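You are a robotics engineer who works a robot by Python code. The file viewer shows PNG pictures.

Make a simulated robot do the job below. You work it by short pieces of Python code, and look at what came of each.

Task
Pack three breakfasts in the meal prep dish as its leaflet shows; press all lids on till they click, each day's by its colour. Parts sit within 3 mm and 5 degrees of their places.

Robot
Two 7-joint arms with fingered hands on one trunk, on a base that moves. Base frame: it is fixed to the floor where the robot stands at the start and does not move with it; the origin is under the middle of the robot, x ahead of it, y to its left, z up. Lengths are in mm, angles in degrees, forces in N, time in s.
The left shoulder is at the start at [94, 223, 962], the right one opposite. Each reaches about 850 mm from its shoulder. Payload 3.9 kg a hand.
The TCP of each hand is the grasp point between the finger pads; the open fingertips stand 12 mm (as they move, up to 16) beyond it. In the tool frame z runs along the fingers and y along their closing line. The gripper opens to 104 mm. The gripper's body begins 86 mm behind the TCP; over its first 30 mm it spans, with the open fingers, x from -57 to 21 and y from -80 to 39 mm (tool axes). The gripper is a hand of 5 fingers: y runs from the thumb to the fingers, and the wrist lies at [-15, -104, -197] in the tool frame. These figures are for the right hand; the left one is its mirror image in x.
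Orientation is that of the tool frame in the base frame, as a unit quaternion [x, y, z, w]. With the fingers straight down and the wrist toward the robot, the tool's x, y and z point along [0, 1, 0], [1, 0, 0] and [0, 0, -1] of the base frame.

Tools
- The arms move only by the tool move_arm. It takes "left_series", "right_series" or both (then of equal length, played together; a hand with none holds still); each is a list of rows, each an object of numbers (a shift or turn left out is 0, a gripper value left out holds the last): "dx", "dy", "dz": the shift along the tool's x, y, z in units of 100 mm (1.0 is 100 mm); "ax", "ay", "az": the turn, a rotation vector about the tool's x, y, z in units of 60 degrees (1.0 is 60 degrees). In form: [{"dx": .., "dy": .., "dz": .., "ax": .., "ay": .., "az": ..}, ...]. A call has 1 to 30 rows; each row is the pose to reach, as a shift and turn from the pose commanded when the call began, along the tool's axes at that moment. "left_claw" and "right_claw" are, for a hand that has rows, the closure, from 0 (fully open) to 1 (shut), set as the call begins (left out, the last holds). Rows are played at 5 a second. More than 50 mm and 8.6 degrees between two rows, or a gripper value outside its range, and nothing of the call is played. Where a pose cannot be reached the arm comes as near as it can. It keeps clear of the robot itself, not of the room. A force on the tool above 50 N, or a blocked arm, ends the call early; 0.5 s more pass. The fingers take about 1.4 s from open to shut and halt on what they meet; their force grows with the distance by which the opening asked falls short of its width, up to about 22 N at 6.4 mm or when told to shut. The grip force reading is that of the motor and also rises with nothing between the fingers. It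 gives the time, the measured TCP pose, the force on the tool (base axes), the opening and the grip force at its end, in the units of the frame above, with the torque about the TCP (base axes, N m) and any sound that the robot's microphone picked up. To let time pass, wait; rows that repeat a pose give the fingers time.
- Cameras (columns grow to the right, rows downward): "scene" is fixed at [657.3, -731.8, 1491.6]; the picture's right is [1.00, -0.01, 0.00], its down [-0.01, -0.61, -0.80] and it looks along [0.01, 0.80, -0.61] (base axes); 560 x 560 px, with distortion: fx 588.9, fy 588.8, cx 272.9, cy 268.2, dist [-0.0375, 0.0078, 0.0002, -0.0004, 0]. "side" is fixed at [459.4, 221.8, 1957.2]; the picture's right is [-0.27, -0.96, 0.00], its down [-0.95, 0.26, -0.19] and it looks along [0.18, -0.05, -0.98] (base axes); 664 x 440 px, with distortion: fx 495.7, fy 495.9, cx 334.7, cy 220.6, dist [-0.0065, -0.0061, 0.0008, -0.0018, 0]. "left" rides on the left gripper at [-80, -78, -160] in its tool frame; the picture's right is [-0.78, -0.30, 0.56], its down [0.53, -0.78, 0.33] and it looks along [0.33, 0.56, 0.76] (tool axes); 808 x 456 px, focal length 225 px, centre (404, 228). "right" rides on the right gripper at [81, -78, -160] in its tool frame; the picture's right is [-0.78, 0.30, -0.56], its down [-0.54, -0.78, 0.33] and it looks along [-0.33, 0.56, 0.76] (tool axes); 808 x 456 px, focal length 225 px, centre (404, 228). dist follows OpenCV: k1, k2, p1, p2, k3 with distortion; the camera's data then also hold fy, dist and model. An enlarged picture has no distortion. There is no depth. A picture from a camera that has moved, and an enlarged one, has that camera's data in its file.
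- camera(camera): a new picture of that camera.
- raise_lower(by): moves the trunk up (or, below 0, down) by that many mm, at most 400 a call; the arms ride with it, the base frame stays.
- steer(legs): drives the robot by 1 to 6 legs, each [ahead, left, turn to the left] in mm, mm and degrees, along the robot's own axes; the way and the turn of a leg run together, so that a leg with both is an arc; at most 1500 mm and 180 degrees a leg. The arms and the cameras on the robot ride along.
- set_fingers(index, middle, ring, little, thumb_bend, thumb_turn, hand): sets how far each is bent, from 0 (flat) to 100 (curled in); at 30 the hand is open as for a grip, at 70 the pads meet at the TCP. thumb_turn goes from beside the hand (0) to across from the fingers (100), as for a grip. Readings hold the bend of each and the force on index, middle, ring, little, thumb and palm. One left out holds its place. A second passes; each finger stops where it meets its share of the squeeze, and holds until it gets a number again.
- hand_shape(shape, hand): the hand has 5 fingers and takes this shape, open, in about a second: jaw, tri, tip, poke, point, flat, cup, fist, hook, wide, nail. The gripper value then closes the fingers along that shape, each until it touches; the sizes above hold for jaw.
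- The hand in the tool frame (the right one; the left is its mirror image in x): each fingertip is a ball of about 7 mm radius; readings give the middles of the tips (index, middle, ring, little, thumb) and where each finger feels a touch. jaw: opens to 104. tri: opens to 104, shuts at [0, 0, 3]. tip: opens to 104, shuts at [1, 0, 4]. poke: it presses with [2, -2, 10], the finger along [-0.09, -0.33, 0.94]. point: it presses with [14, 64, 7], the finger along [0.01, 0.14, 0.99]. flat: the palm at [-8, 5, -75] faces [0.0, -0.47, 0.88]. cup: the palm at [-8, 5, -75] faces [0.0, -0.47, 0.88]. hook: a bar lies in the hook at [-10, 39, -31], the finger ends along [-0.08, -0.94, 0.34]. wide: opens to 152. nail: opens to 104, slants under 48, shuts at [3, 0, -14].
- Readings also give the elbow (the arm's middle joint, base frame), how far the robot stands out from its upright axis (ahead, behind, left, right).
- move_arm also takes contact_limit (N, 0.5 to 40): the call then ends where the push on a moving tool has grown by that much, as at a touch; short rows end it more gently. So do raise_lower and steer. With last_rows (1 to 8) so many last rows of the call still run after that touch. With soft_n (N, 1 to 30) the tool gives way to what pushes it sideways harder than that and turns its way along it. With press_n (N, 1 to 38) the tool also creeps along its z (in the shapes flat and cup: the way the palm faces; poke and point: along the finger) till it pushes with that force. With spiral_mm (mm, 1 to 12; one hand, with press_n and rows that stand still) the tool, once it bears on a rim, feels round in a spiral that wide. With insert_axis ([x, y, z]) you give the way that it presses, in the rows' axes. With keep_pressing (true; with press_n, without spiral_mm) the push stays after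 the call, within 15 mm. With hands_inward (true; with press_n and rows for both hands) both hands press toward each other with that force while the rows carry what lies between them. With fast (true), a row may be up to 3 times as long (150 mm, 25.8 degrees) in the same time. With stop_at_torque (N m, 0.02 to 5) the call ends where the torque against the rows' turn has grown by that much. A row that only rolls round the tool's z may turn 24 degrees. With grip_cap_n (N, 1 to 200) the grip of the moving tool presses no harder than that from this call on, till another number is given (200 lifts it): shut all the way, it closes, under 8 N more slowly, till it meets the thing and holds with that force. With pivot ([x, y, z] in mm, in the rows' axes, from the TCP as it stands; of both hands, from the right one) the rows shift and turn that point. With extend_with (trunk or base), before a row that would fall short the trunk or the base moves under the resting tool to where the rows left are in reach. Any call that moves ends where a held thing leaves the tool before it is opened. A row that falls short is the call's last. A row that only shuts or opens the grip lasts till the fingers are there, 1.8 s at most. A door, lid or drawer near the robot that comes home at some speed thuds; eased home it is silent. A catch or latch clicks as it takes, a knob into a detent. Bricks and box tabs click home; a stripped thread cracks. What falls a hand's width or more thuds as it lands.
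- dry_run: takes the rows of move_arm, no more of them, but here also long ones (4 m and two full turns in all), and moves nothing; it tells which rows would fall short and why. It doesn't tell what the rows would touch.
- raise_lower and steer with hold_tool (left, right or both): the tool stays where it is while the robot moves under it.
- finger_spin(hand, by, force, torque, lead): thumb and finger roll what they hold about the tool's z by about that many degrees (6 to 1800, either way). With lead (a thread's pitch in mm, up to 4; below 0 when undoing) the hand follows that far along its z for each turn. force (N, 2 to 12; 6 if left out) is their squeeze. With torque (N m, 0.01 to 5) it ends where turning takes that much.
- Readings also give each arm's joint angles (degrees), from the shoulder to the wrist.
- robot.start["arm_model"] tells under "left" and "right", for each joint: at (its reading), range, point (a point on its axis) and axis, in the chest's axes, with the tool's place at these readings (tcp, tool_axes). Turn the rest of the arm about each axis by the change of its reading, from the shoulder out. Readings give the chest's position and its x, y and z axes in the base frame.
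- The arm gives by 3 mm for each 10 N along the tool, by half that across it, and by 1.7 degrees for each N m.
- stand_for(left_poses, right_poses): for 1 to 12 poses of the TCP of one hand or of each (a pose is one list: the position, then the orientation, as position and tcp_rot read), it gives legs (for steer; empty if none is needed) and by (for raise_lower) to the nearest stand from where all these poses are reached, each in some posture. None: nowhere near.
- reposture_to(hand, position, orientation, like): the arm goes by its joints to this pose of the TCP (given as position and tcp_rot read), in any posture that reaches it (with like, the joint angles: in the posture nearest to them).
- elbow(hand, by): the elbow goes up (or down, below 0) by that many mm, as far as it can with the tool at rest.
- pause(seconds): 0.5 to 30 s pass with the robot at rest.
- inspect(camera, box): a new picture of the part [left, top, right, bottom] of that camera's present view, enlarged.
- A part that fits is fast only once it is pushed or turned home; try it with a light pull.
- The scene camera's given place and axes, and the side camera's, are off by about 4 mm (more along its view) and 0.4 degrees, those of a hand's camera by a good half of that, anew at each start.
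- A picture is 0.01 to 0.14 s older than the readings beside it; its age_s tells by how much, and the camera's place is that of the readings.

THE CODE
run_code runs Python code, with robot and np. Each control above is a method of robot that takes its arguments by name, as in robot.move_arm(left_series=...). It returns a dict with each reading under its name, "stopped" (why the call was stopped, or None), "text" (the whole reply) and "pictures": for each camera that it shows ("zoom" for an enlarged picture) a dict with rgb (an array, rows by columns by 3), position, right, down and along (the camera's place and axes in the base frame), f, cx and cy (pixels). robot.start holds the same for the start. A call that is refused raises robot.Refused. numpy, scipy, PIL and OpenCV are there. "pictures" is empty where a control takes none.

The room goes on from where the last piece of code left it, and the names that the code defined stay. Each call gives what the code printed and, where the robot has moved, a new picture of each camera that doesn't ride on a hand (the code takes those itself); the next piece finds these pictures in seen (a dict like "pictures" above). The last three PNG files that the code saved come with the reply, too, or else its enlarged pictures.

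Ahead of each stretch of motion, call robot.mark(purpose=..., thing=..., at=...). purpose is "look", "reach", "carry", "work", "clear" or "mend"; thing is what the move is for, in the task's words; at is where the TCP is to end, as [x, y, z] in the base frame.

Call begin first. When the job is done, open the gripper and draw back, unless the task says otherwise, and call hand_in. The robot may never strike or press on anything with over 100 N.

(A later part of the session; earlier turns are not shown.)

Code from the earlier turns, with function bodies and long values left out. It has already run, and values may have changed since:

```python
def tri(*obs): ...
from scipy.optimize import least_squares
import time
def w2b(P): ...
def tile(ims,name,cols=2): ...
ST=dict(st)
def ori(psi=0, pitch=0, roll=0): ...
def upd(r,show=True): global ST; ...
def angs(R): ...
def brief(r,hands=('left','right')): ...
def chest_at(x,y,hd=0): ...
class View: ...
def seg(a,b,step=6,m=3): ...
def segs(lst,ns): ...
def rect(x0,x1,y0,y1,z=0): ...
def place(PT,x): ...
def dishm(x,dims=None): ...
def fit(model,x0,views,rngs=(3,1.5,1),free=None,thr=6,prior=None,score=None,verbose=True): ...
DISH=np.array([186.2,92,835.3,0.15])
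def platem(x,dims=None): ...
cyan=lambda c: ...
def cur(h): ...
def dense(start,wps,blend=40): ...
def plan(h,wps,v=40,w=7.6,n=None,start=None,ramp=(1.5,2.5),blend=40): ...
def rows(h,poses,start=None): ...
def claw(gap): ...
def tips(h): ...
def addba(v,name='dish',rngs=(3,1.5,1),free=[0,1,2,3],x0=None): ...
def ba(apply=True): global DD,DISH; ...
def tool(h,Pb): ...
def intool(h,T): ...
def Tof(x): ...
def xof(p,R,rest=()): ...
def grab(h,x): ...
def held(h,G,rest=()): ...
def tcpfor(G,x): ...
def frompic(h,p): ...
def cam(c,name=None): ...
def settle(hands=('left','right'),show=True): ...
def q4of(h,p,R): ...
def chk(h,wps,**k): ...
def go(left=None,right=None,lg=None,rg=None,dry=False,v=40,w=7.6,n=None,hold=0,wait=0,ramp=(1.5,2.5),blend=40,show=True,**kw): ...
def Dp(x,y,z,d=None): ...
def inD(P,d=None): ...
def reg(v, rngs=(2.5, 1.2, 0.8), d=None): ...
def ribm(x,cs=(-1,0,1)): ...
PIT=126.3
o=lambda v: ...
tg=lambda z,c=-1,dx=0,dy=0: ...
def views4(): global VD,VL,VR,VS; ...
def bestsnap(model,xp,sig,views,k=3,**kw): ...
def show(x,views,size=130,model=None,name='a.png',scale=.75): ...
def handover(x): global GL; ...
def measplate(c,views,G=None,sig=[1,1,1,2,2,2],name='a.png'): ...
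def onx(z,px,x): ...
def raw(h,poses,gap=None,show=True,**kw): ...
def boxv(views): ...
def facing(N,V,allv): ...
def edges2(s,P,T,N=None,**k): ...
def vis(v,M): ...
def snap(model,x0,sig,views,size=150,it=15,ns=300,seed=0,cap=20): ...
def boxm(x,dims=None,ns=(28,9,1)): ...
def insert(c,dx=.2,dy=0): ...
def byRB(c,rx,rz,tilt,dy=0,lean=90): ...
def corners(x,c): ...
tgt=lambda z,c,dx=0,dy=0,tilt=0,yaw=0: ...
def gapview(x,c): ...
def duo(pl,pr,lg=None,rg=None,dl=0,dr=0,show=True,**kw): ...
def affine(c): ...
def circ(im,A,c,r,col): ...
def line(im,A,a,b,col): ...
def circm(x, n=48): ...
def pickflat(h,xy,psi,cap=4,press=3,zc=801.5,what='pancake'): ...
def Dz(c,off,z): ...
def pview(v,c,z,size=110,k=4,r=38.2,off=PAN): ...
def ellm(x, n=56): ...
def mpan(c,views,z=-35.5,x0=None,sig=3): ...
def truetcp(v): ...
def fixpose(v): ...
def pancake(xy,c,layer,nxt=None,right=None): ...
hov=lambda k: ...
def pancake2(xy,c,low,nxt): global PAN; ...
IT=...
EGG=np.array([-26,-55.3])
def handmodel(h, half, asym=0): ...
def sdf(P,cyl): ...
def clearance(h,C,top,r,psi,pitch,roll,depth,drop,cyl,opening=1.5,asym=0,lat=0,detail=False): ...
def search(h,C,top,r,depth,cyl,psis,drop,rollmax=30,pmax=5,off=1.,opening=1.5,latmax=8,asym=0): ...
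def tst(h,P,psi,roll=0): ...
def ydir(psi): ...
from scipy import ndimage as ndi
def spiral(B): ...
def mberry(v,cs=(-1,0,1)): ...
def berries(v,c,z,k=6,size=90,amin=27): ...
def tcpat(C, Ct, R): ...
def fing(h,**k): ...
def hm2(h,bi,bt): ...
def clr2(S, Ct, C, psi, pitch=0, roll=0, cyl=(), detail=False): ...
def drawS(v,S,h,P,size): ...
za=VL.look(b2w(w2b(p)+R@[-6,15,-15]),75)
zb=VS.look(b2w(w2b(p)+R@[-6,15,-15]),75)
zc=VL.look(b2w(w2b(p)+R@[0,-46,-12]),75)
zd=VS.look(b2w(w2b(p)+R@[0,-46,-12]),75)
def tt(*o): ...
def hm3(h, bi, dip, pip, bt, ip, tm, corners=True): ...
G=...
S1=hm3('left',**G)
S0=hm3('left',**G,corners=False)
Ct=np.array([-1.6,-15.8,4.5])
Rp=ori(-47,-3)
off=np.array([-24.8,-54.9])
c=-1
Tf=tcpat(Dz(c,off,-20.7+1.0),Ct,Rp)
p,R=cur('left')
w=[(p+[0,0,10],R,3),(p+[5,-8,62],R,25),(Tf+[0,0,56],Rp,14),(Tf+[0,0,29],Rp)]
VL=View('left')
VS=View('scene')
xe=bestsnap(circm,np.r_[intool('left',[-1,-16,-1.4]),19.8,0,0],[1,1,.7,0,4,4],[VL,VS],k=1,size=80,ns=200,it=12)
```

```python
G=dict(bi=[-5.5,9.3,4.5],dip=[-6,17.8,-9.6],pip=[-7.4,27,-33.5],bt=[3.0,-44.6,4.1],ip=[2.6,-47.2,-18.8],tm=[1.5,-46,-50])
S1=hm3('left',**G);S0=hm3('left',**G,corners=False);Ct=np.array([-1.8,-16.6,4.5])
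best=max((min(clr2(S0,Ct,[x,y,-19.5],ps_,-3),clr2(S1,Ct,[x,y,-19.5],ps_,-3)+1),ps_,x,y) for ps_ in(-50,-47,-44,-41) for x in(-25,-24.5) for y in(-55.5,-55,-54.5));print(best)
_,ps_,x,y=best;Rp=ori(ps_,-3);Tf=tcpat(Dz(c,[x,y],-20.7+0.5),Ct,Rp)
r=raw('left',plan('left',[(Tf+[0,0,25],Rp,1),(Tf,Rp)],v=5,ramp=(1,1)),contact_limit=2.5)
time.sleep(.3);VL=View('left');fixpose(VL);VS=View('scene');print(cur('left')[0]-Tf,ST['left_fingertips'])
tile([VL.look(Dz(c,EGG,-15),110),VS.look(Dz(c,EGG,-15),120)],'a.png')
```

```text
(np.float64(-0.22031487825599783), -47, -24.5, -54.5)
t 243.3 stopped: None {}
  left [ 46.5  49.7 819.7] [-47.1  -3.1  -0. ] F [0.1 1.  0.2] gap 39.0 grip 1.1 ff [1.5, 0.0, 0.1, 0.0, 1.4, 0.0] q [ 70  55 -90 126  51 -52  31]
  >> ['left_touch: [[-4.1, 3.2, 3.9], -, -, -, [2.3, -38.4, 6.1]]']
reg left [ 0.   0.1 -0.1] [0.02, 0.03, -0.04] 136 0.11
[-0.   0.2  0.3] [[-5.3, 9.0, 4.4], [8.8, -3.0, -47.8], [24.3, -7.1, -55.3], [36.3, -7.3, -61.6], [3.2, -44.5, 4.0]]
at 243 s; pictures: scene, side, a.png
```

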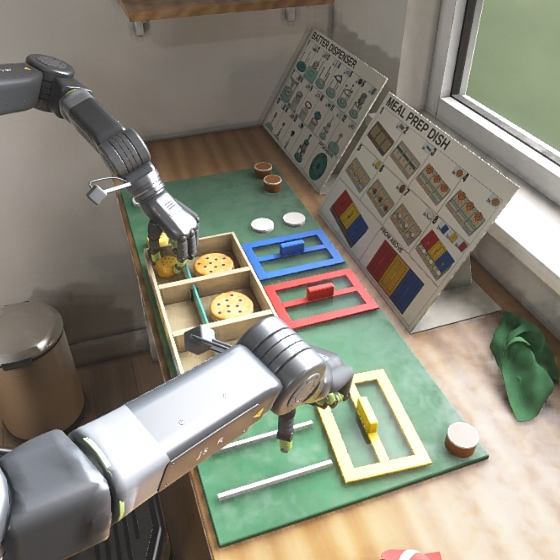

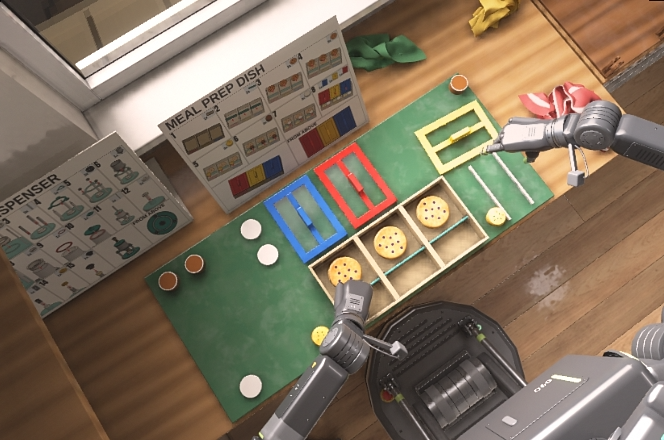

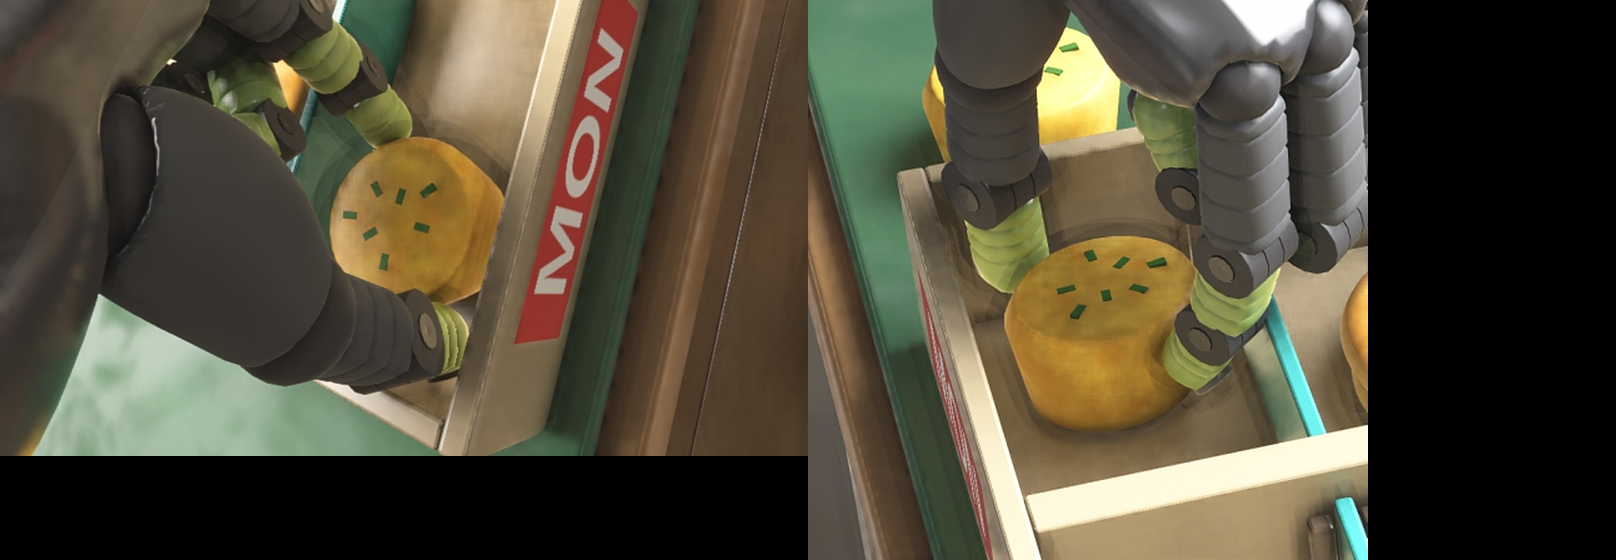

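```python
robot.mark(purpose='clear',thing='egg bite, now in MON',at=list(w2b(Tf+[0,0,50])))
r=fing('left',index=65,thumb_bend=39.6);print(r['left_mean force'])
VL=View('left');fixpose(VL);VS=View('scene')
def megg(c,views,x0=EGG,z=-15.5,r=20.0):
    x=bestsnap(circm,np.r_[Dz(c,x0,z),r,0,0],[2,2,.5,0,0,0],views,k=1,size=80,ns=200,it=12)
    x,_=fit(circm,x,views,rngs=(1.2,1),free=[0,1,2] if len(views)>1 else [0,1],verbose=False);print('egg',c,inD(x)-[c*PIT+EGG[0],EGG[1],0]);return x
xe=megg(c,[VL,VS])
tile([VL.look(Dz(c,EGG,-15),110,circm(xe)[0])['shown'],VS.look(Dz(c,EGG,-15),120,circm(xe)[0])['shown']],'a.png')
```

```text
t 244.5 left bend [67.0, 93.0, 95.0, 96.0, 40.0, 100.0] ff [0.1, 0.0, 0.0, 0.0, 2.8, 0.0] gap 43.1 tips [-5.5, 11.5, 4.5] [3.8, -46.8, 2.4] touch [None, None, None, None, [9.2, -53.1, 1.6]] None
[-1.3, -1.87, 0.37]
reg left [ 0.4 -0.  -0.2] [0.02, 0.07, -0.06] 141 0.17
[42]
egg -1 [  0.4   3.7 -14.7]
at 245 s; pictures: scene, side, a.png
```

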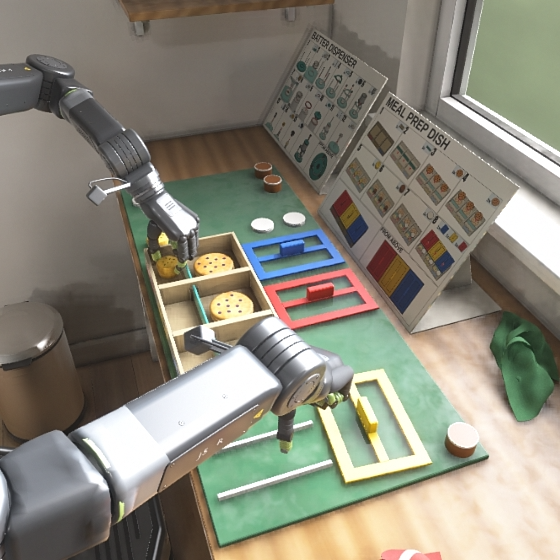

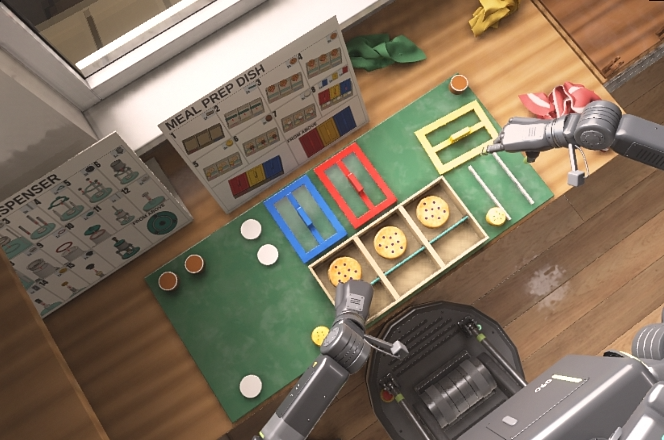

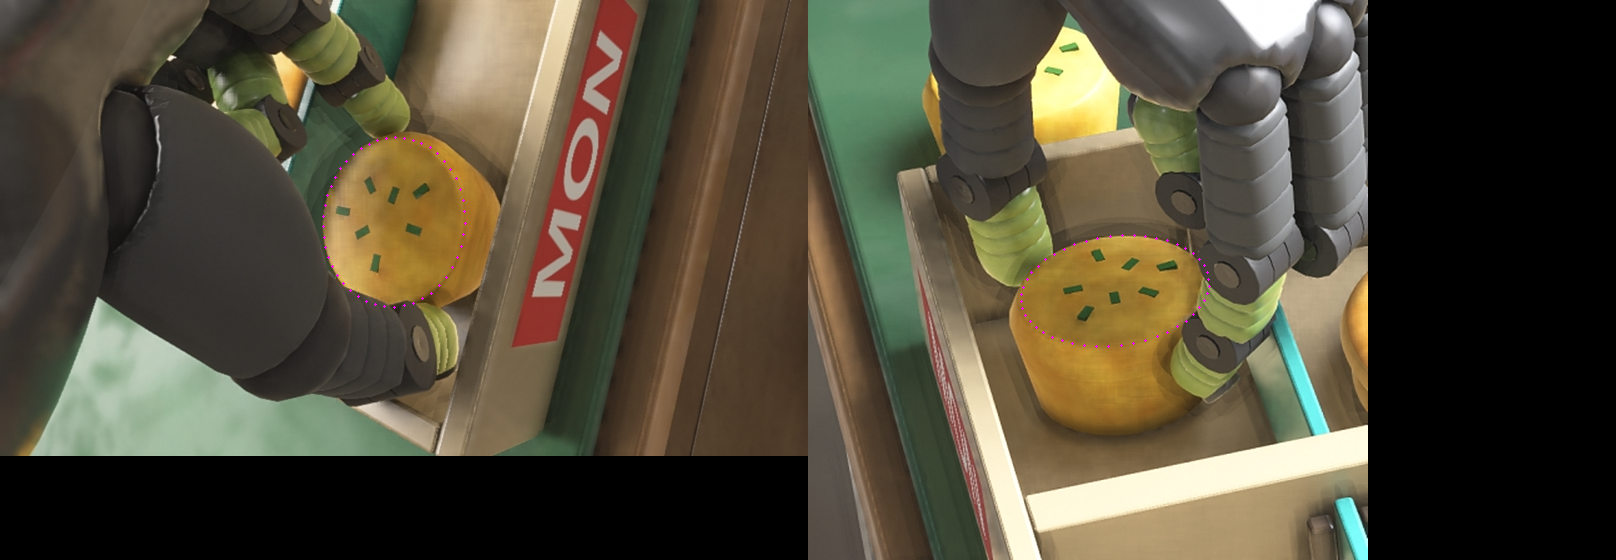

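```python
robot.mark(purpose='mend',thing='egg bite in MON, 3.7 mm too far back',at=list(w2b(cur('left')[0]+[0,-3.5,0])))
r=fing('left',index=68.5);print(r['left_mean force'])
p,R=cur('left')
r=raw('left',[(p+np.array([.5,-3.6,0])*s,R) for s in(.35,.7,1,1,1)])
time.sleep(.3);VL=View('left');fixpose(VL);VS=View('scene');print(cur('left')[0]-p,r['left_fingertips'])
xe=megg(c,[VL,VS])
tile([VL.look(Dz(c,EGG,-15),110,circm(xe)[0])['shown'],VS.look(Dz(c,EGG,-15),120,circm(xe)[0])['shown']],'a.png')
```

```text
t 246.1 left bend [67.0, 93.0, 95.0, 96.0, 43.0, 100.0] ff [0.6, 0.0, 0.0, 0.0, 1.3, 0.0] gap 41.5 tips [-6.4, 9.7, 3.8] [5.2, -46.1, 2.8] touch [[-4.1, 4.4, 3.9], None, None, None, [7.8, -46.0, 4.2]] None
[1.1, -3.12, 0.22]
t 247.9 stopped: None {}
  left [ 48.5  45.6 818.9] [-47.1  -2.8  -0. ] F [ 2.7  0.5 -0.4] gap 43.0 grip 1.3 ff [0.1, 0.0, 0.1, 0.1, 2.7, 0.0] q [ 70  55 -91 126  50 -52  32]
  >> ['left_mean force: [0.36, -0.3, 0.04]', 'left_touch: [-, -, -, -, [9.4, -56.3, 1.5]]']
reg left [ 1.4 -0.2 -0.1] [-0.02, 0.06, -0.08] 142 0.14
[ 2.  -3.   0.3] [[-5.9, 7.8, 3.1], [8.8, -3.0, -47.8], [24.3, -7.1, -55.3], [36.3, -7.3, -61.6], [4.0, -50.1, 2.1]]
[28]
egg -1 [  1.3   0.4 -14.4]
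at 248 s; pictures: scene, side, a.png
```

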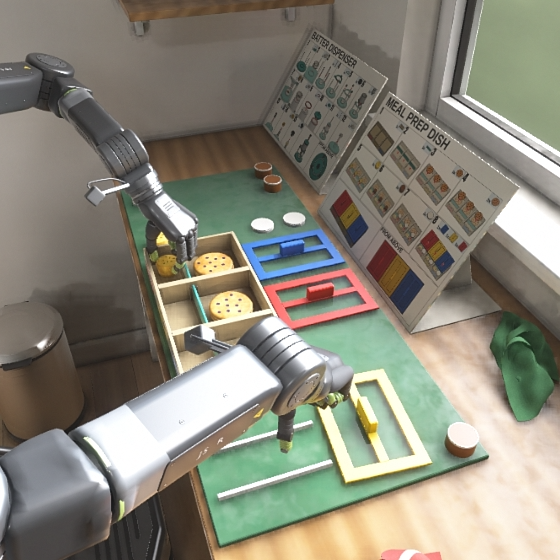

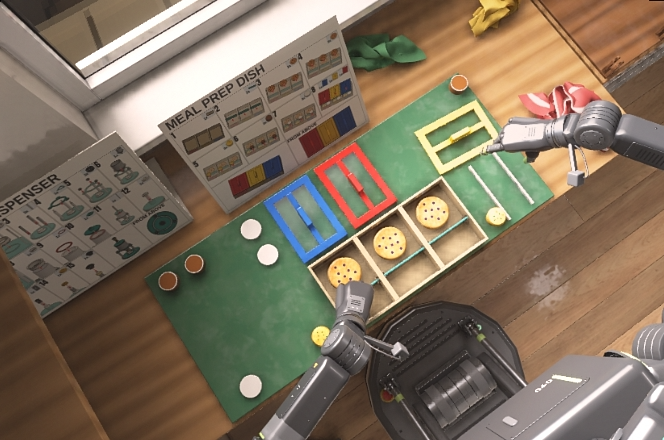

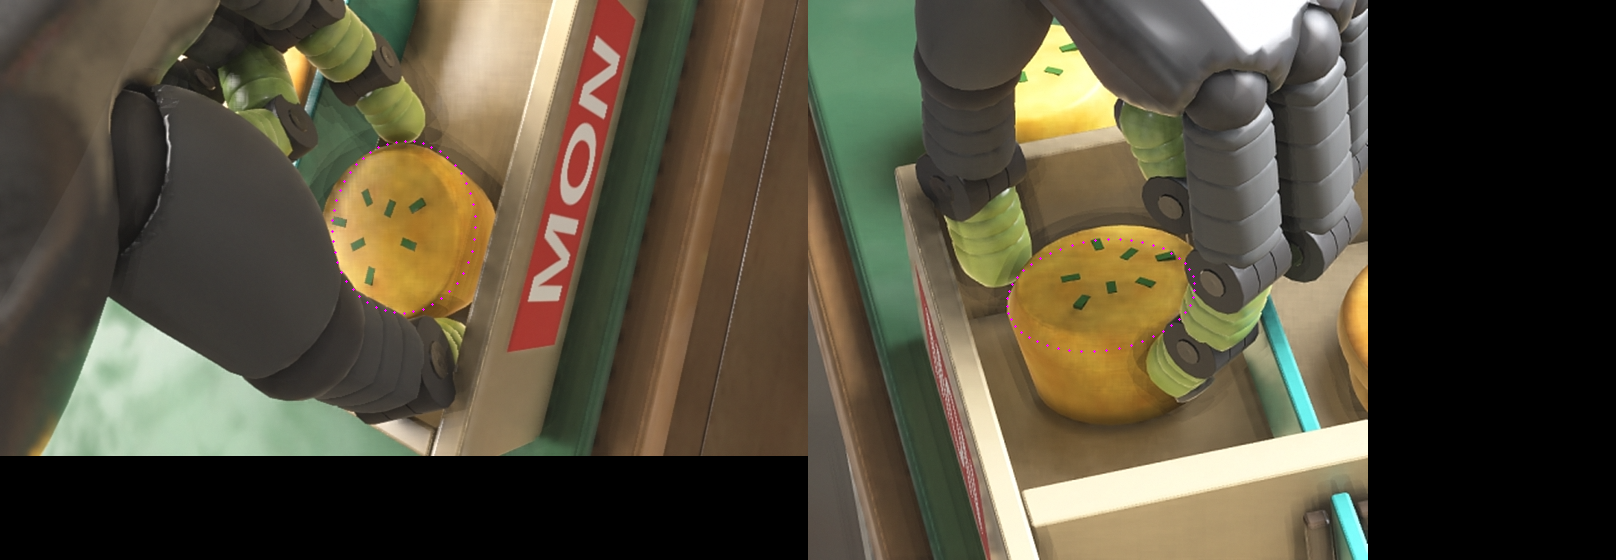

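```python
VD=View('side');VS=View('scene')
def mdish(views,upd_=True):
    global DISH
    xd,_=fit(dishm,DISH,views,rngs=(2.5,1.5,1,.8),free=[0,1,3]);print('dish moved by',np.round(xd-DISH,2).tolist())
    if upd_: DISH=xd
    return xd
mdish([VD,VS]);VL=View('left');fixpose(VL)
def chives(v,C,z,k=8,size=44):
    im=v.ortho(C[0]-size/2,C[0]+size/2,C[1]-size/2,C[1]+size/2,z,k=k).astype(float)
    m=(im[...,1]-im[...,0])>4;L,n=ndi.label(ndi.binary_opening(m,iterations=2));out=[]
    for i in range(1,n+1):
        ys,xs=np.nonzero(L==i)
        if 4<len(ys)/k/k<16 and np.hypot(xs.mean()/k-size/2,ys.mean()/k-size/2)<19: out.append([C[0]-size/2+xs.mean()/k,C[1]+size/2-ys.mean()/k])
    return np.array(out),im.astype(np.uint8)
def spiraln(B,n=7,fix=None):
    c0=B.mean(0);best=None
    for off in np.arange(0,360,15):
        def f(x):
            a,k0=(x[2],x[4]) if fix is None else fix
            k=np.arange(n);P=x[:2]+(a*np.sqrt(np.maximum(k+k0,0)))[:,None]*np.c_[np.cos(x[3]+k*2.4),np.sin(x[3]+k*2.4)]
            d=B[:,None]-P[None];return d[np.arange(len(B)),np.linalg.norm(d,axis=2).argmin(1)].ravel()
        s=least_squares(f,[*c0,5,np.radians(off),.4])
        if best is None or s.cost<best.cost: best=s
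    return best
ims=[]
for v,C,z in((VD,IT['e3'],817),(VL,Dz(c,EGG,0),822),(VS,Dz(c,EGG,0),822),(VL,Dz(c,EGG,0),823),(VS,Dz(c,EGG,0),823)):
    B,im=chives(v,C,z);ims.append(im);s=spiraln(B);print(v.c,z,len(B),np.round(s.x[:2]-C[:2],2).tolist(),np.round(s.x[2:],2).tolist(),'rms %.2f'%np.sqrt(2*s.cost/len(B)))
tile(ims,'a.png',5)
```

```text
[183.89, 90.92, 835.8, 0.03] [('side', 202, 0.1), ('scene', 162, 0.19)]
dish moved by [-1.78, -0.56, 0.0, -0.1]
reg left [-0.1 -0.7 -0.2] [0.07, 0.07, -0.07] 141 0.19
side 817 7 [0.32, -1.22] [4.45, 4.07, 1.6] rms 0.25
left 822 7 [-1.77, 4.55] [4.5, 6.15, 1.62] rms 0.31
scene 822 7 [-3.61, 3.92] [4.54, 6.15, 1.51] rms 0.31
left 823 7 [-1.63, 3.93] [4.47, 6.15, 1.63] rms 0.31
scene 823 7 [-2.24, 3.77] [4.53, 6.15, 1.52] rms 0.31
at 248 s; pictures: a.png
```

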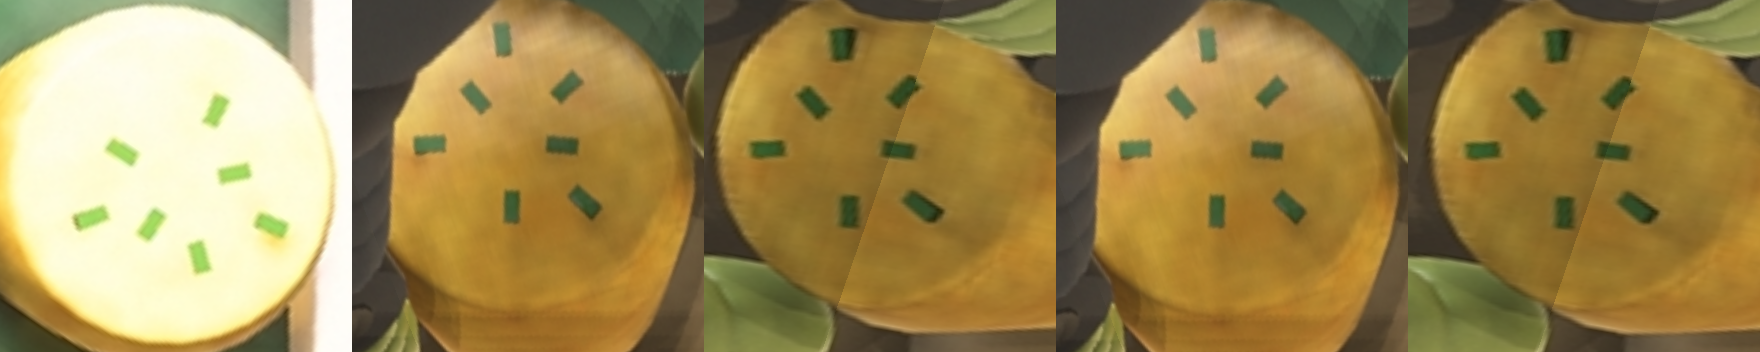

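```python
def spiraln(B,n=7,fix=None):
    c0=B.mean(0);best=None
    for off in np.arange(0,360,15):
        def f(x):
            a,b=(x[2],x[4]) if fix is None else fix
            k=np.arange(n);P=x[:2]+(a+b*k)[:,None]*np.c_[np.cos(x[3]+k*2.4),np.sin(x[3]+k*2.4)]
            d=B[:,None]-P[None];return d[np.arange(len(B)),np.linalg.norm(d,axis=2).argmin(1)].ravel()
        s=least_squares(f,[*c0,6,np.radians(off),1.1])
        if best is None or s.cost<best.cost: best=s
    return best
for v,C,z in((VD,IT['e3'],817.8),(VL,Dz(c,EGG,0),823.3),(VS,Dz(c,EGG,0),823.3)):
    B,im=chives(v,C,z);s=spiraln(B);print(v.c,z,len(B),np.round(s.x[:2]-C[:2],2).tolist(),np.round(s.x[2:],2).tolist(),'rms %.2f'%np.sqrt(2*s.cost/len(B)))
def inC(P,c): return inD(P)-[c*PIT,0,0]
print('tips',inC(tips('left')[[0,4]],c),'touch',inC(intool('left',ST['left_touch'][4]),c))
print('egg in tool',tool('left',w2b(Dz(c,EGG+np.array([-1.6,3.7]),-20))))
VR=View('right')
tile([VL.look(Dz(c,[-45,-72],-8),60),VS.look(Dz(c,[-45,-72],-8),70),VL.look(Dz(c,[0,-35],-8),60),VS.look(Dz(c,[0,-35],-8),70)],'a.png')
```

```text
side 817.8 7 [-0.0, -1.14] [5.96, 4.07, 1.11] rms 0.16
left 823.3 7 [-1.64, 3.7] [6.0, -0.13, 1.12] rms 0.17
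scene 823.3 7 [-1.88, 3.68] [5.92, 6.15, 1.15] rms 0.22
tips [[ -0.5 -43.7 -20.4]
 [-49.5 -75.8 -16.5]] touch [-57.7 -76.  -15.6]
egg in tool [  6.8 -17.4   4. ]
at 248 s; pictures: a.png
```

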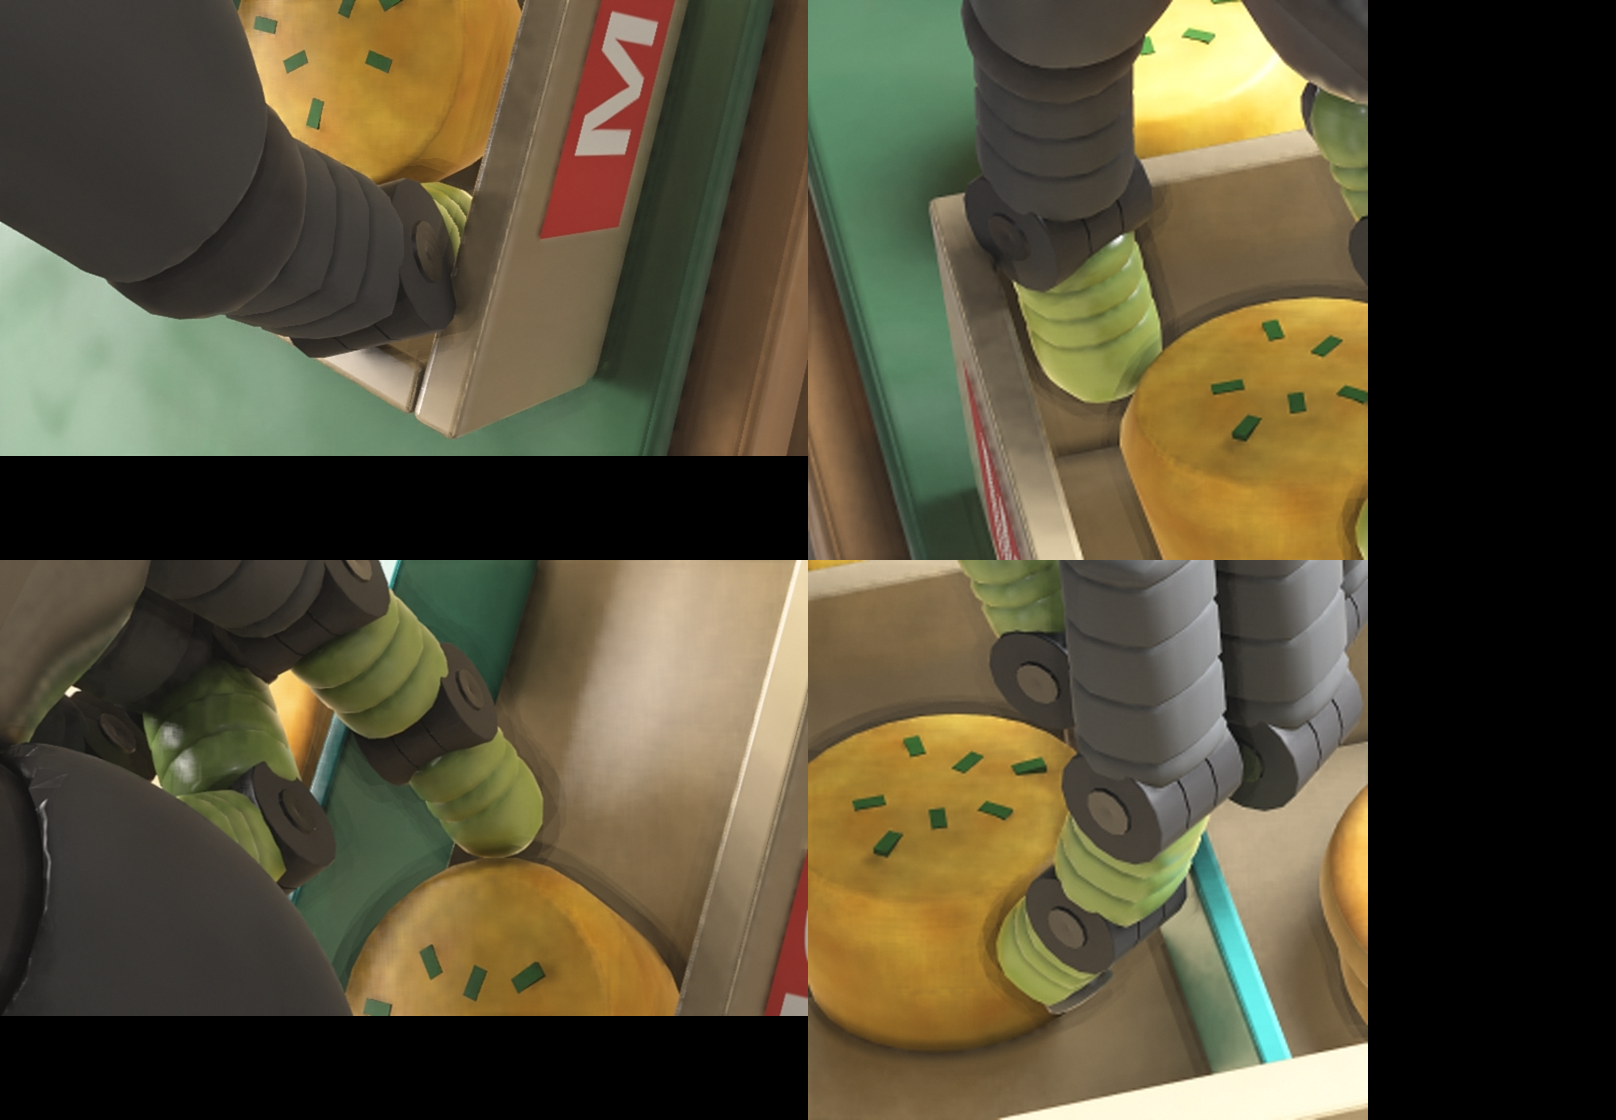

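```python
r=fing('left',index=67,thumb_bend=41);print(r['left_mean force'])
VL=View('left');fixpose(VL);print('tips',inC(tips('left')[[0,4]],c))
def megg(c,v,z=823.3,x0=EGG):
    B,im=chives(v,Dz(c,x0,0),z);s=spiraln(B,fix=(5.97,1.12));o=inC([*s.x[:2],0],c)[:2]-EGG
    print('egg',c,v.c,len(B),np.round(o,2).tolist(),'rms %.2f'%np.sqrt(2*s.cost/len(B)));return o
megg(c,VL)
tile([VL.look(Dz(c,EGG,-15),110),View('scene').look(Dz(c,EGG,-15),120)],'a.png')
```

```text
t 249.2 left bend [67.0, 93.0, 95.0, 96.0, 42.0, 100.0] ff [0.2, 0.1, 0.1, 0.0, 0.0, 0.0] gap 43.7 tips [-6.7, 11.1, 4.6] [2.8, -46.9, 3.4] touch None None
[0.57, -0.78, -0.22]
reg left [ 0.1  0.1 -0.4] [-0.0, 0.06, -0.03] 137 0.17
tips [[  1.4 -42.6 -22.1]
 [-47.5 -75.  -17.8]]
egg -1 left 7 [-0.57, 5.38] rms 0.18
at 249 s; pictures: scene, side, a.png
```

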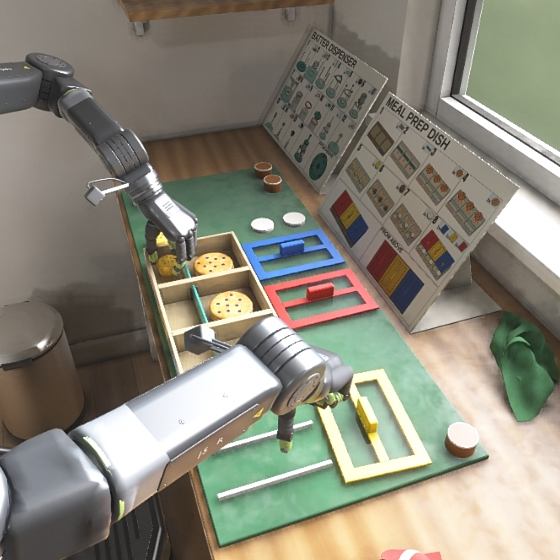

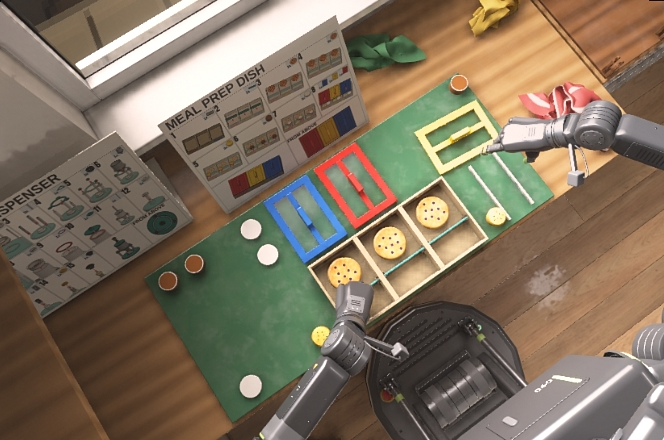

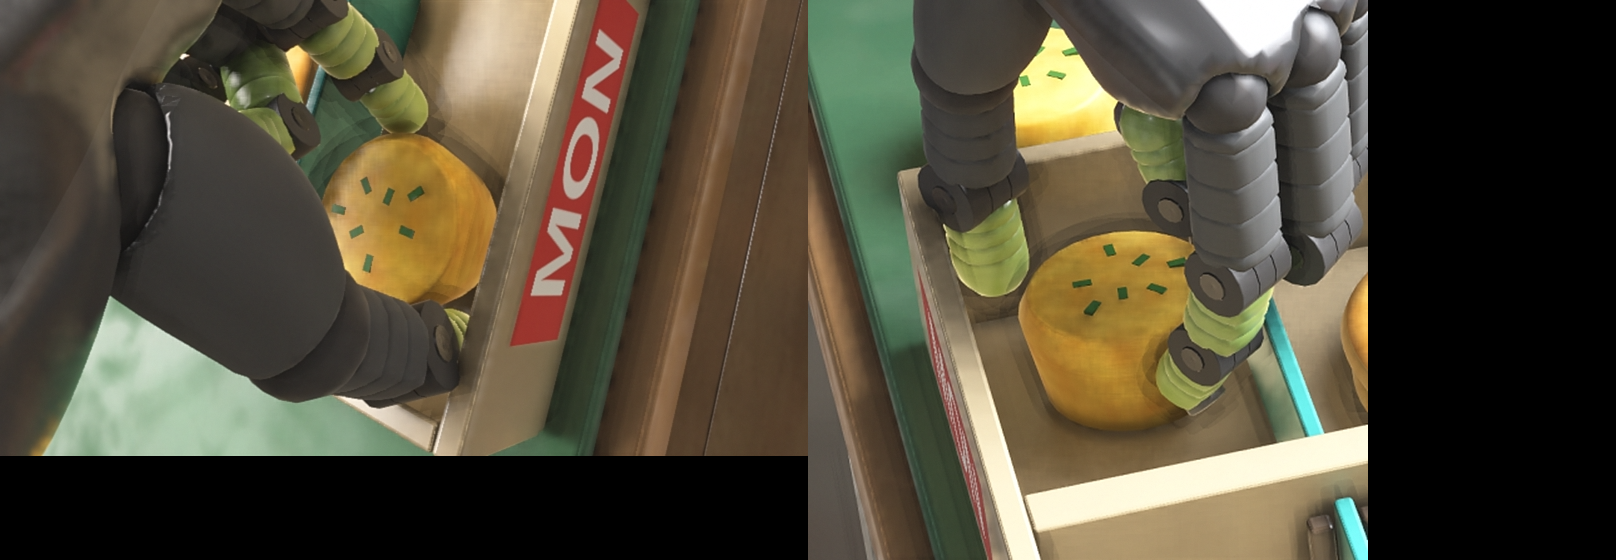

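```python
VD=View('side');VS=View('scene');mdish([VD,VS]);VL=View('left');fixpose(VL);o=megg(c,VL)
bi=np.array(ST['left_fingertips'][0]);p,R=cur('left');b0=intool('left',bi)
Rq_=ori(-47,-23);A=Dz(c,EGG+o+[0,12],-13.7+7)
def via(b,R): return (tcpat(b,bi,R),R)
w=[(*via(b0+[.5,0,15],R),4),(*via(b0+[-2,1,21],ori(-47,-20)),8),(*via(A+[0,0,5],Rq_),3),via(A+[0,0,1.5],Rq_)]
chk('left',w)
robot.mark(purpose='mend',thing='egg bite in MON, 5 mm too far back',at=list(w2b(w[-1][0])))
raw('left',plan('left',w,v=12,w=6))
time.sleep(.4);VL=View('left');fixpose(VL);print(intool('left',ST['left_fingertips'][0])-A);o=megg(c,VL)
tile([VL.look(Dz(c,EGG,-15),110),View('scene').look(Dz(c,EGG,-15),120)],'a.png')
```

```text
[183.88, 90.93, 835.8, 0.02] [('side', 202, 0.1), ('scene', 163, 0.11)]
dish moved by [-0.0, 0.01, 0.0, -0.0]
reg left [ 0.2  0.2 -0.4] [0.03, 0.06, -0.02] 138 0.12
egg -1 left 7 [-0.58, 5.41] rms 0.17
left [(126, 17), (125, 19), (122, 22), (118, 26), (117, 27), (116, 28)] [ 79  47 -90 116  71 -72  23] elbow [-277.6  -75.8 1095. ]
t 251.3 stopped: None {}
  left [ 21.7  51.8 838.4] [-47.  -22.4   0.2] F [ 0.1 -0.3  0.3] gap 42.0 grip 0.1 ff [0.0, 0.0, 0.0, 0.0, 0.0, 0.0] q [ 80  47 -91 117  71 -71  24]
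reg left [-0.4 -1.1 -0.5] [0.0, 0.06, -0.07] 110 0.12
[ 0.1 -0.3  1.7]
egg -1 left 6 [-0.7, 5.24] rms 0.14
at 251 s; pictures: scene, side, a.png
```

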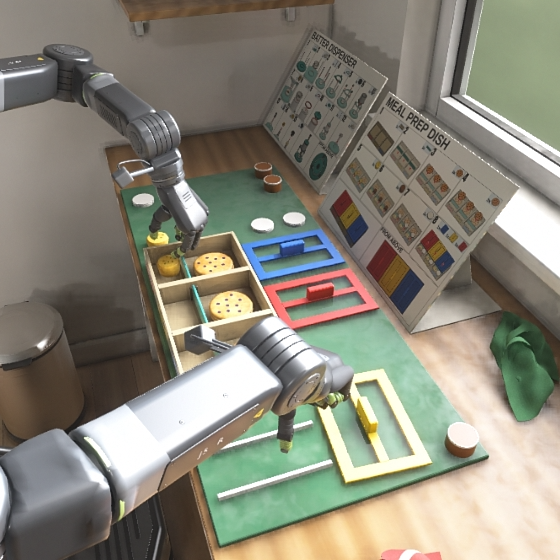

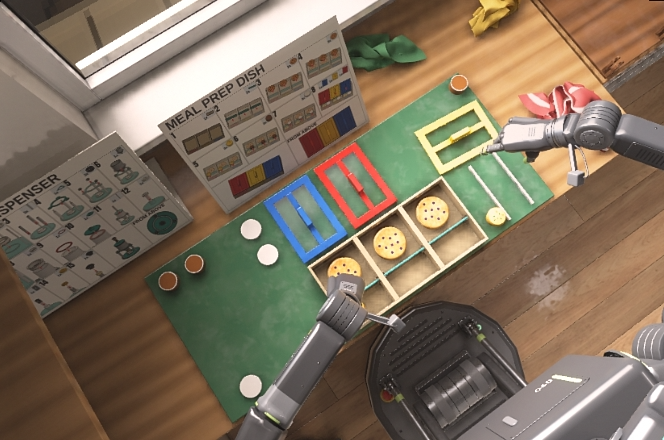

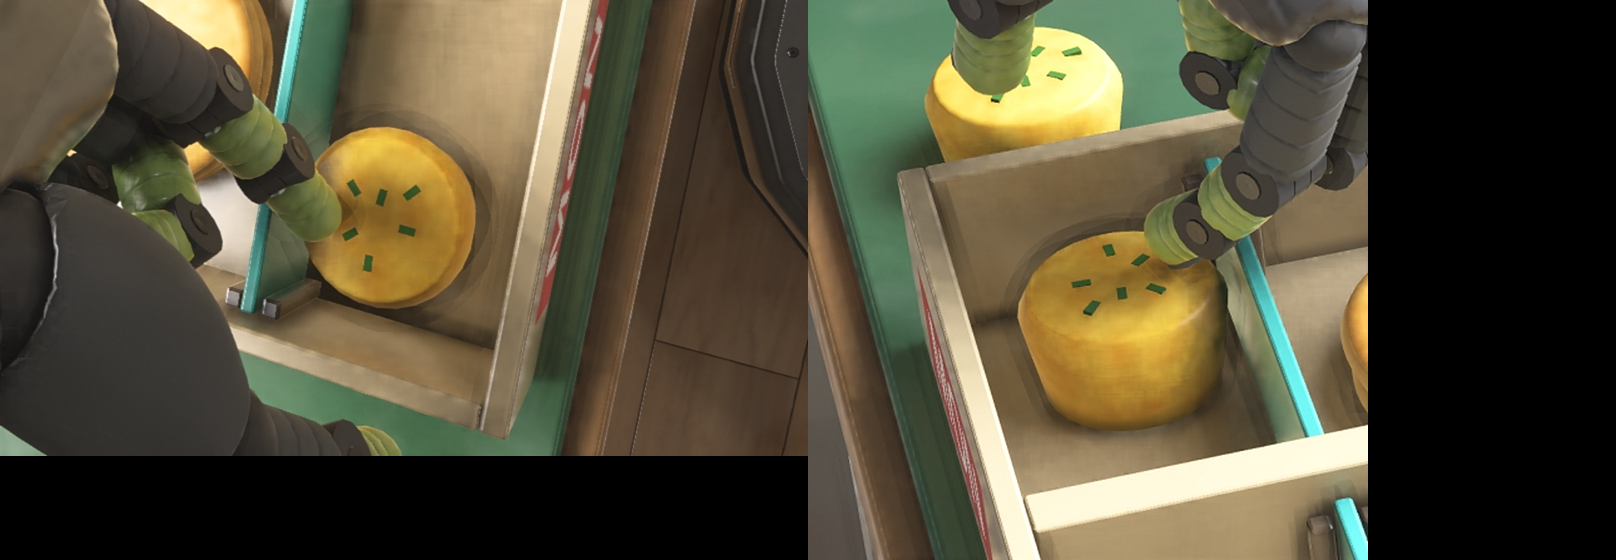

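```python
p,R=cur('left')
ps=[(p+np.array(d),R) for d in([0,1,-2],[0,1,-4],[0,-.5,-4.2],[.1,-2.2,-4.2],[.2,-3.8,-4.2],[.3,-5.2,-4.2],[.3,-5.2,-4.2])]
raw('left',ps)
time.sleep(.3);VL=View('left');fixpose(VL);print(cur('left')[0]-p);o=megg(c,VL);VS=View('scene');megg(c,VS)
tile([VL.look(Dz(c,EGG,-15),110),VS.look(Dz(c,EGG,-15),120)],'a.png')
```

```text
t 253.2 stopped: None {}
  left [ 22.4  47.3 835. ] [-47.  -22.5   0.3] F [-0.9 -0.4  0.3] gap 39.8 grip 0.9 ff [0.7, 0.0, 0.0, 0.1, 0.1, 0.0] q [ 80  48 -93 118  70 -70  26]
  >> ['left_touch: [[-9.6, 8.9, 11.1], -, -, -, -]']
reg left [-1.3 -1.1 -0.6] [0.05, 0.07, -0.03] 110 0.1
[ 1.1 -4.7 -4. ]
egg -1 left 5 [2.03, 2.53] rms 0.13
egg -1 scene 5 [3.77, 2.59] rms 0.17
at 253 s; pictures: scene, side, a.png
```

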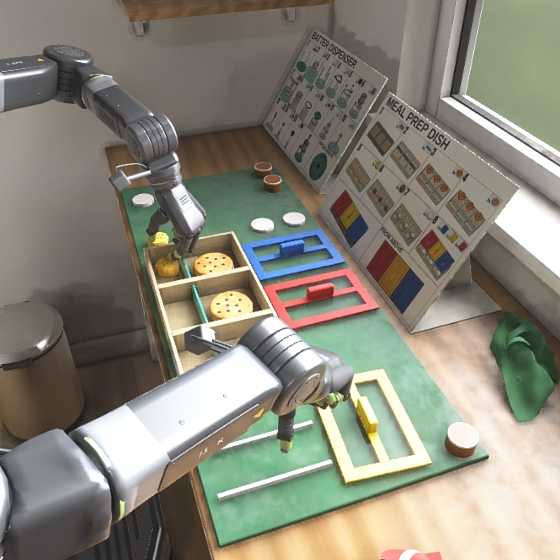

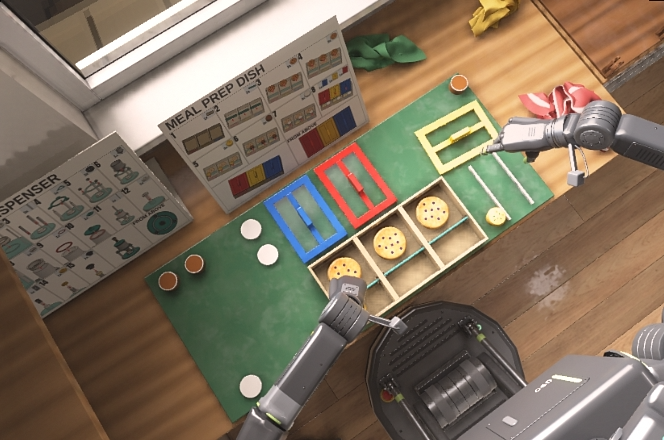

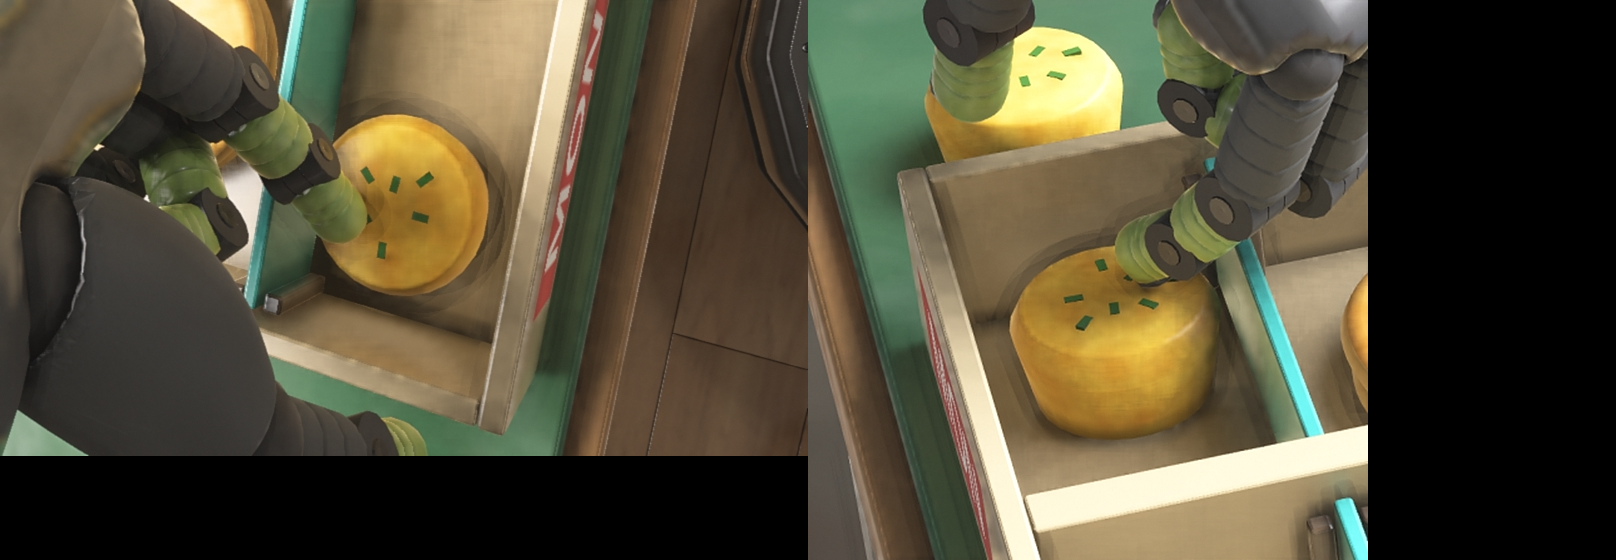

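```python
p,R=cur('left')
ps=[(p+np.array(d),R) for d in([-.6,-1.2,0],[-1.2,-2.5,0],[-1.8,-3.8,0],[-1.8,-3.8,0],[-1.8,-3.6,2],[-1.8,-3.6,6],[-1.8,-3.6,7])]
raw('left',ps)
time.sleep(.3);VL=View('left');fixpose(VL);print(cur('left')[0]-p);o=megg(c,VL);VS=View('scene');megg(c,VS)
tile([VL.look(Dz(c,EGG,-15),110),VS.look(Dz(c,EGG,-15),120)],'a.png')
```

```text
t 254.9 stopped: None {}
  left [ 20.6  43.9 841.7] [-47.  -22.5   0.3] F [-0.4 -0.2 -1.2] gap 41.5 grip 0.0 ff [0.1, 0.1, 0.1, 0.1, 0.1, 0.0] q [ 81  48 -92 119  71 -71  26]
reg left [ 0.4  0.2 -0.1] [-0.04, -0.0, -0.04] 118 0.19
[-2.  -3.6  7.8]
egg -1 left 5 [2.64, 1.35] rms 0.13
egg -1 scene 7 [2.78, 1.33] rms 0.25
at 255 s; pictures: scene, side, a.png
```

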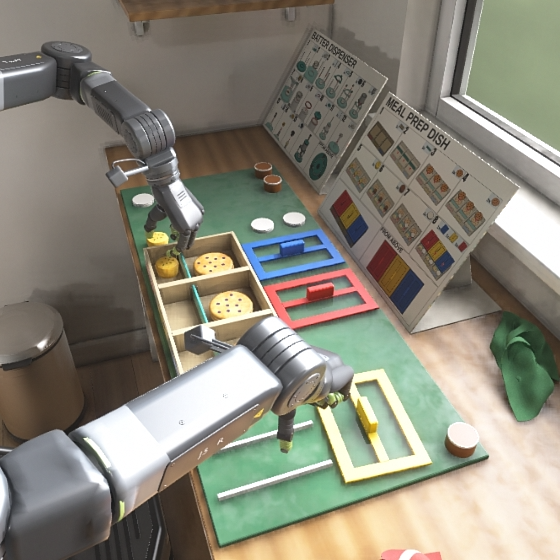

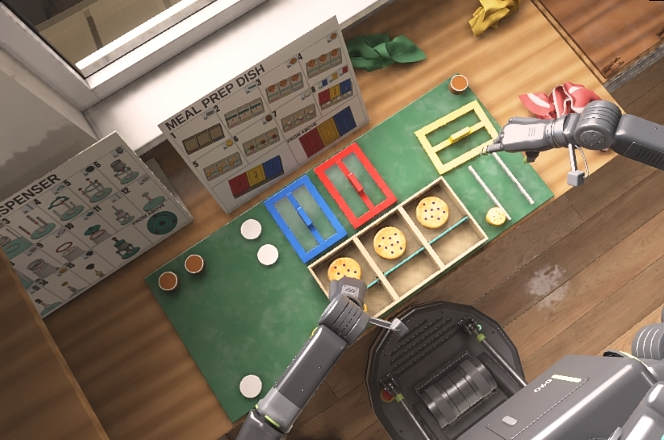

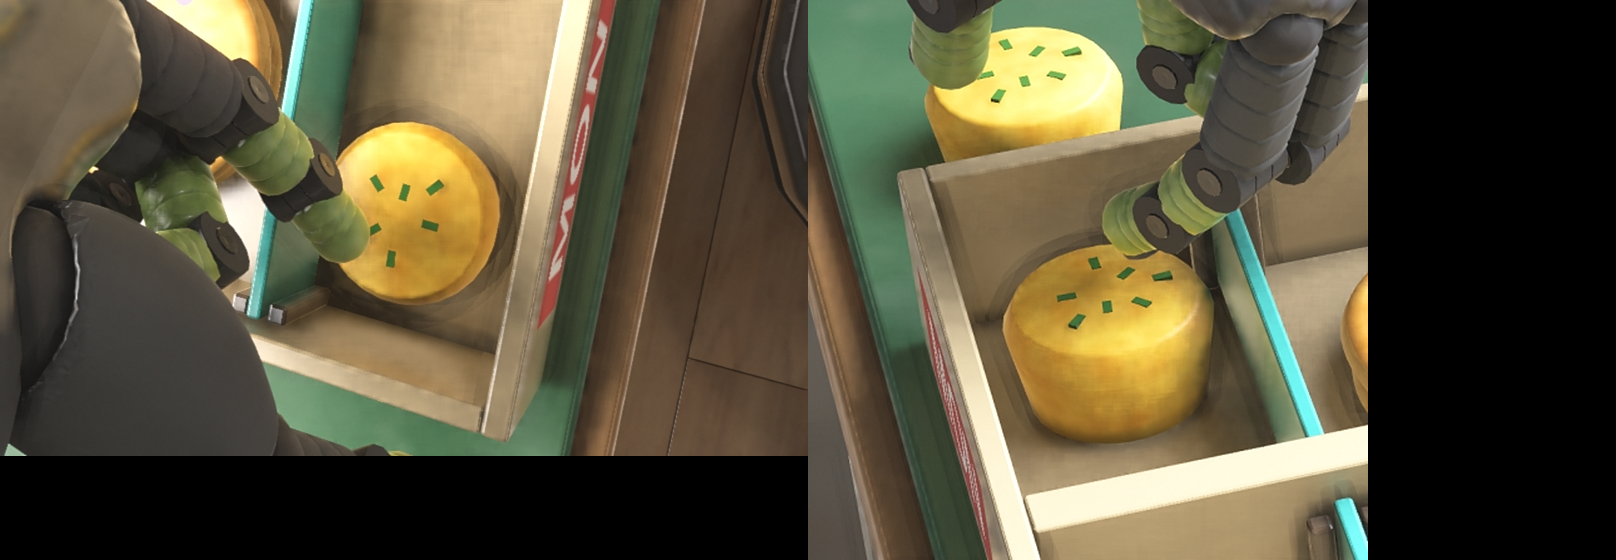

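```python
o=np.array([2.7,1.35]);tg_=np.array([-.6,-.2]);u=(tg_-o)/np.linalg.norm(tg_-o)
bi=np.array([0,36.5,4.]);Rq_=ori(-72,-27)
B0=Dz(c,EGG+o-u*(22+6.8+2.5),-19.5)
p,R=cur('left');Th=tcpat(B0+[0,0,29],bi,Rq_);print(p,Th)
w=[(p+[2,0,18],R,8),(Th,Rq_)]
chk('left',w)
robot.mark(purpose='mend',thing='egg bite in MON, 3 mm off',at=list(w2b(tcpat(B0,bi,Rq_))))
r=raw('left',plan('left',w,v=20,w=7,ramp=(1,2)),gap=60);print(r['left_shape'],r['left_fingertips'])
time.sleep(.4);VL=View('left');fixpose(VL);VS=View('scene');print(inC(tips('left'),c))
tile([VL.look(Dz(c,[-10,-50],0),130),VS.look(Dz(c,[-10,-50],10),140)],'a.png')
```

```text
[ 19.4  43.5 843.1] [ 33.4  40.8 865.4]
left [(119, 25), (118, 26), (117, 27), (116, 28), (116, 28), (116, 28)] [ 84  42 -91 116  81 -76   1] elbow [-257.4  -52.5 1111.9]
t 256.5 stopped: None {}
  left [ 32.4  41.2 865.5] [-71.9 -27.4  -0.1] F [ 0.2 -0.9  0.7] gap 58.4 grip 0.0 ff [0.0, 0.0, 0.0, 0.0, 0.0, 0.0] q [ 85  42 -91 116  81 -77   2]
tip [[-0.1, 36.5, 4.0], [8.8, -3.0, -47.8], [24.3, -7.1, -55.3], [36.3, -7.3, -61.6], [-0.1, -37.7, 3.5]]
reg left [-0.1 -0.4  0.7] [-0.01, -0.01, -0.08] 138 0.14
[[  4.3 -40.5   8.7]
 [ -9.  -35.5  72.9]
 [-14.  -20.8  81.4]
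 [-15.1  -8.6  87.1]
 [-58.1 -60.7  43.4]]
at 257 s; pictures: scene, side, a.png
```

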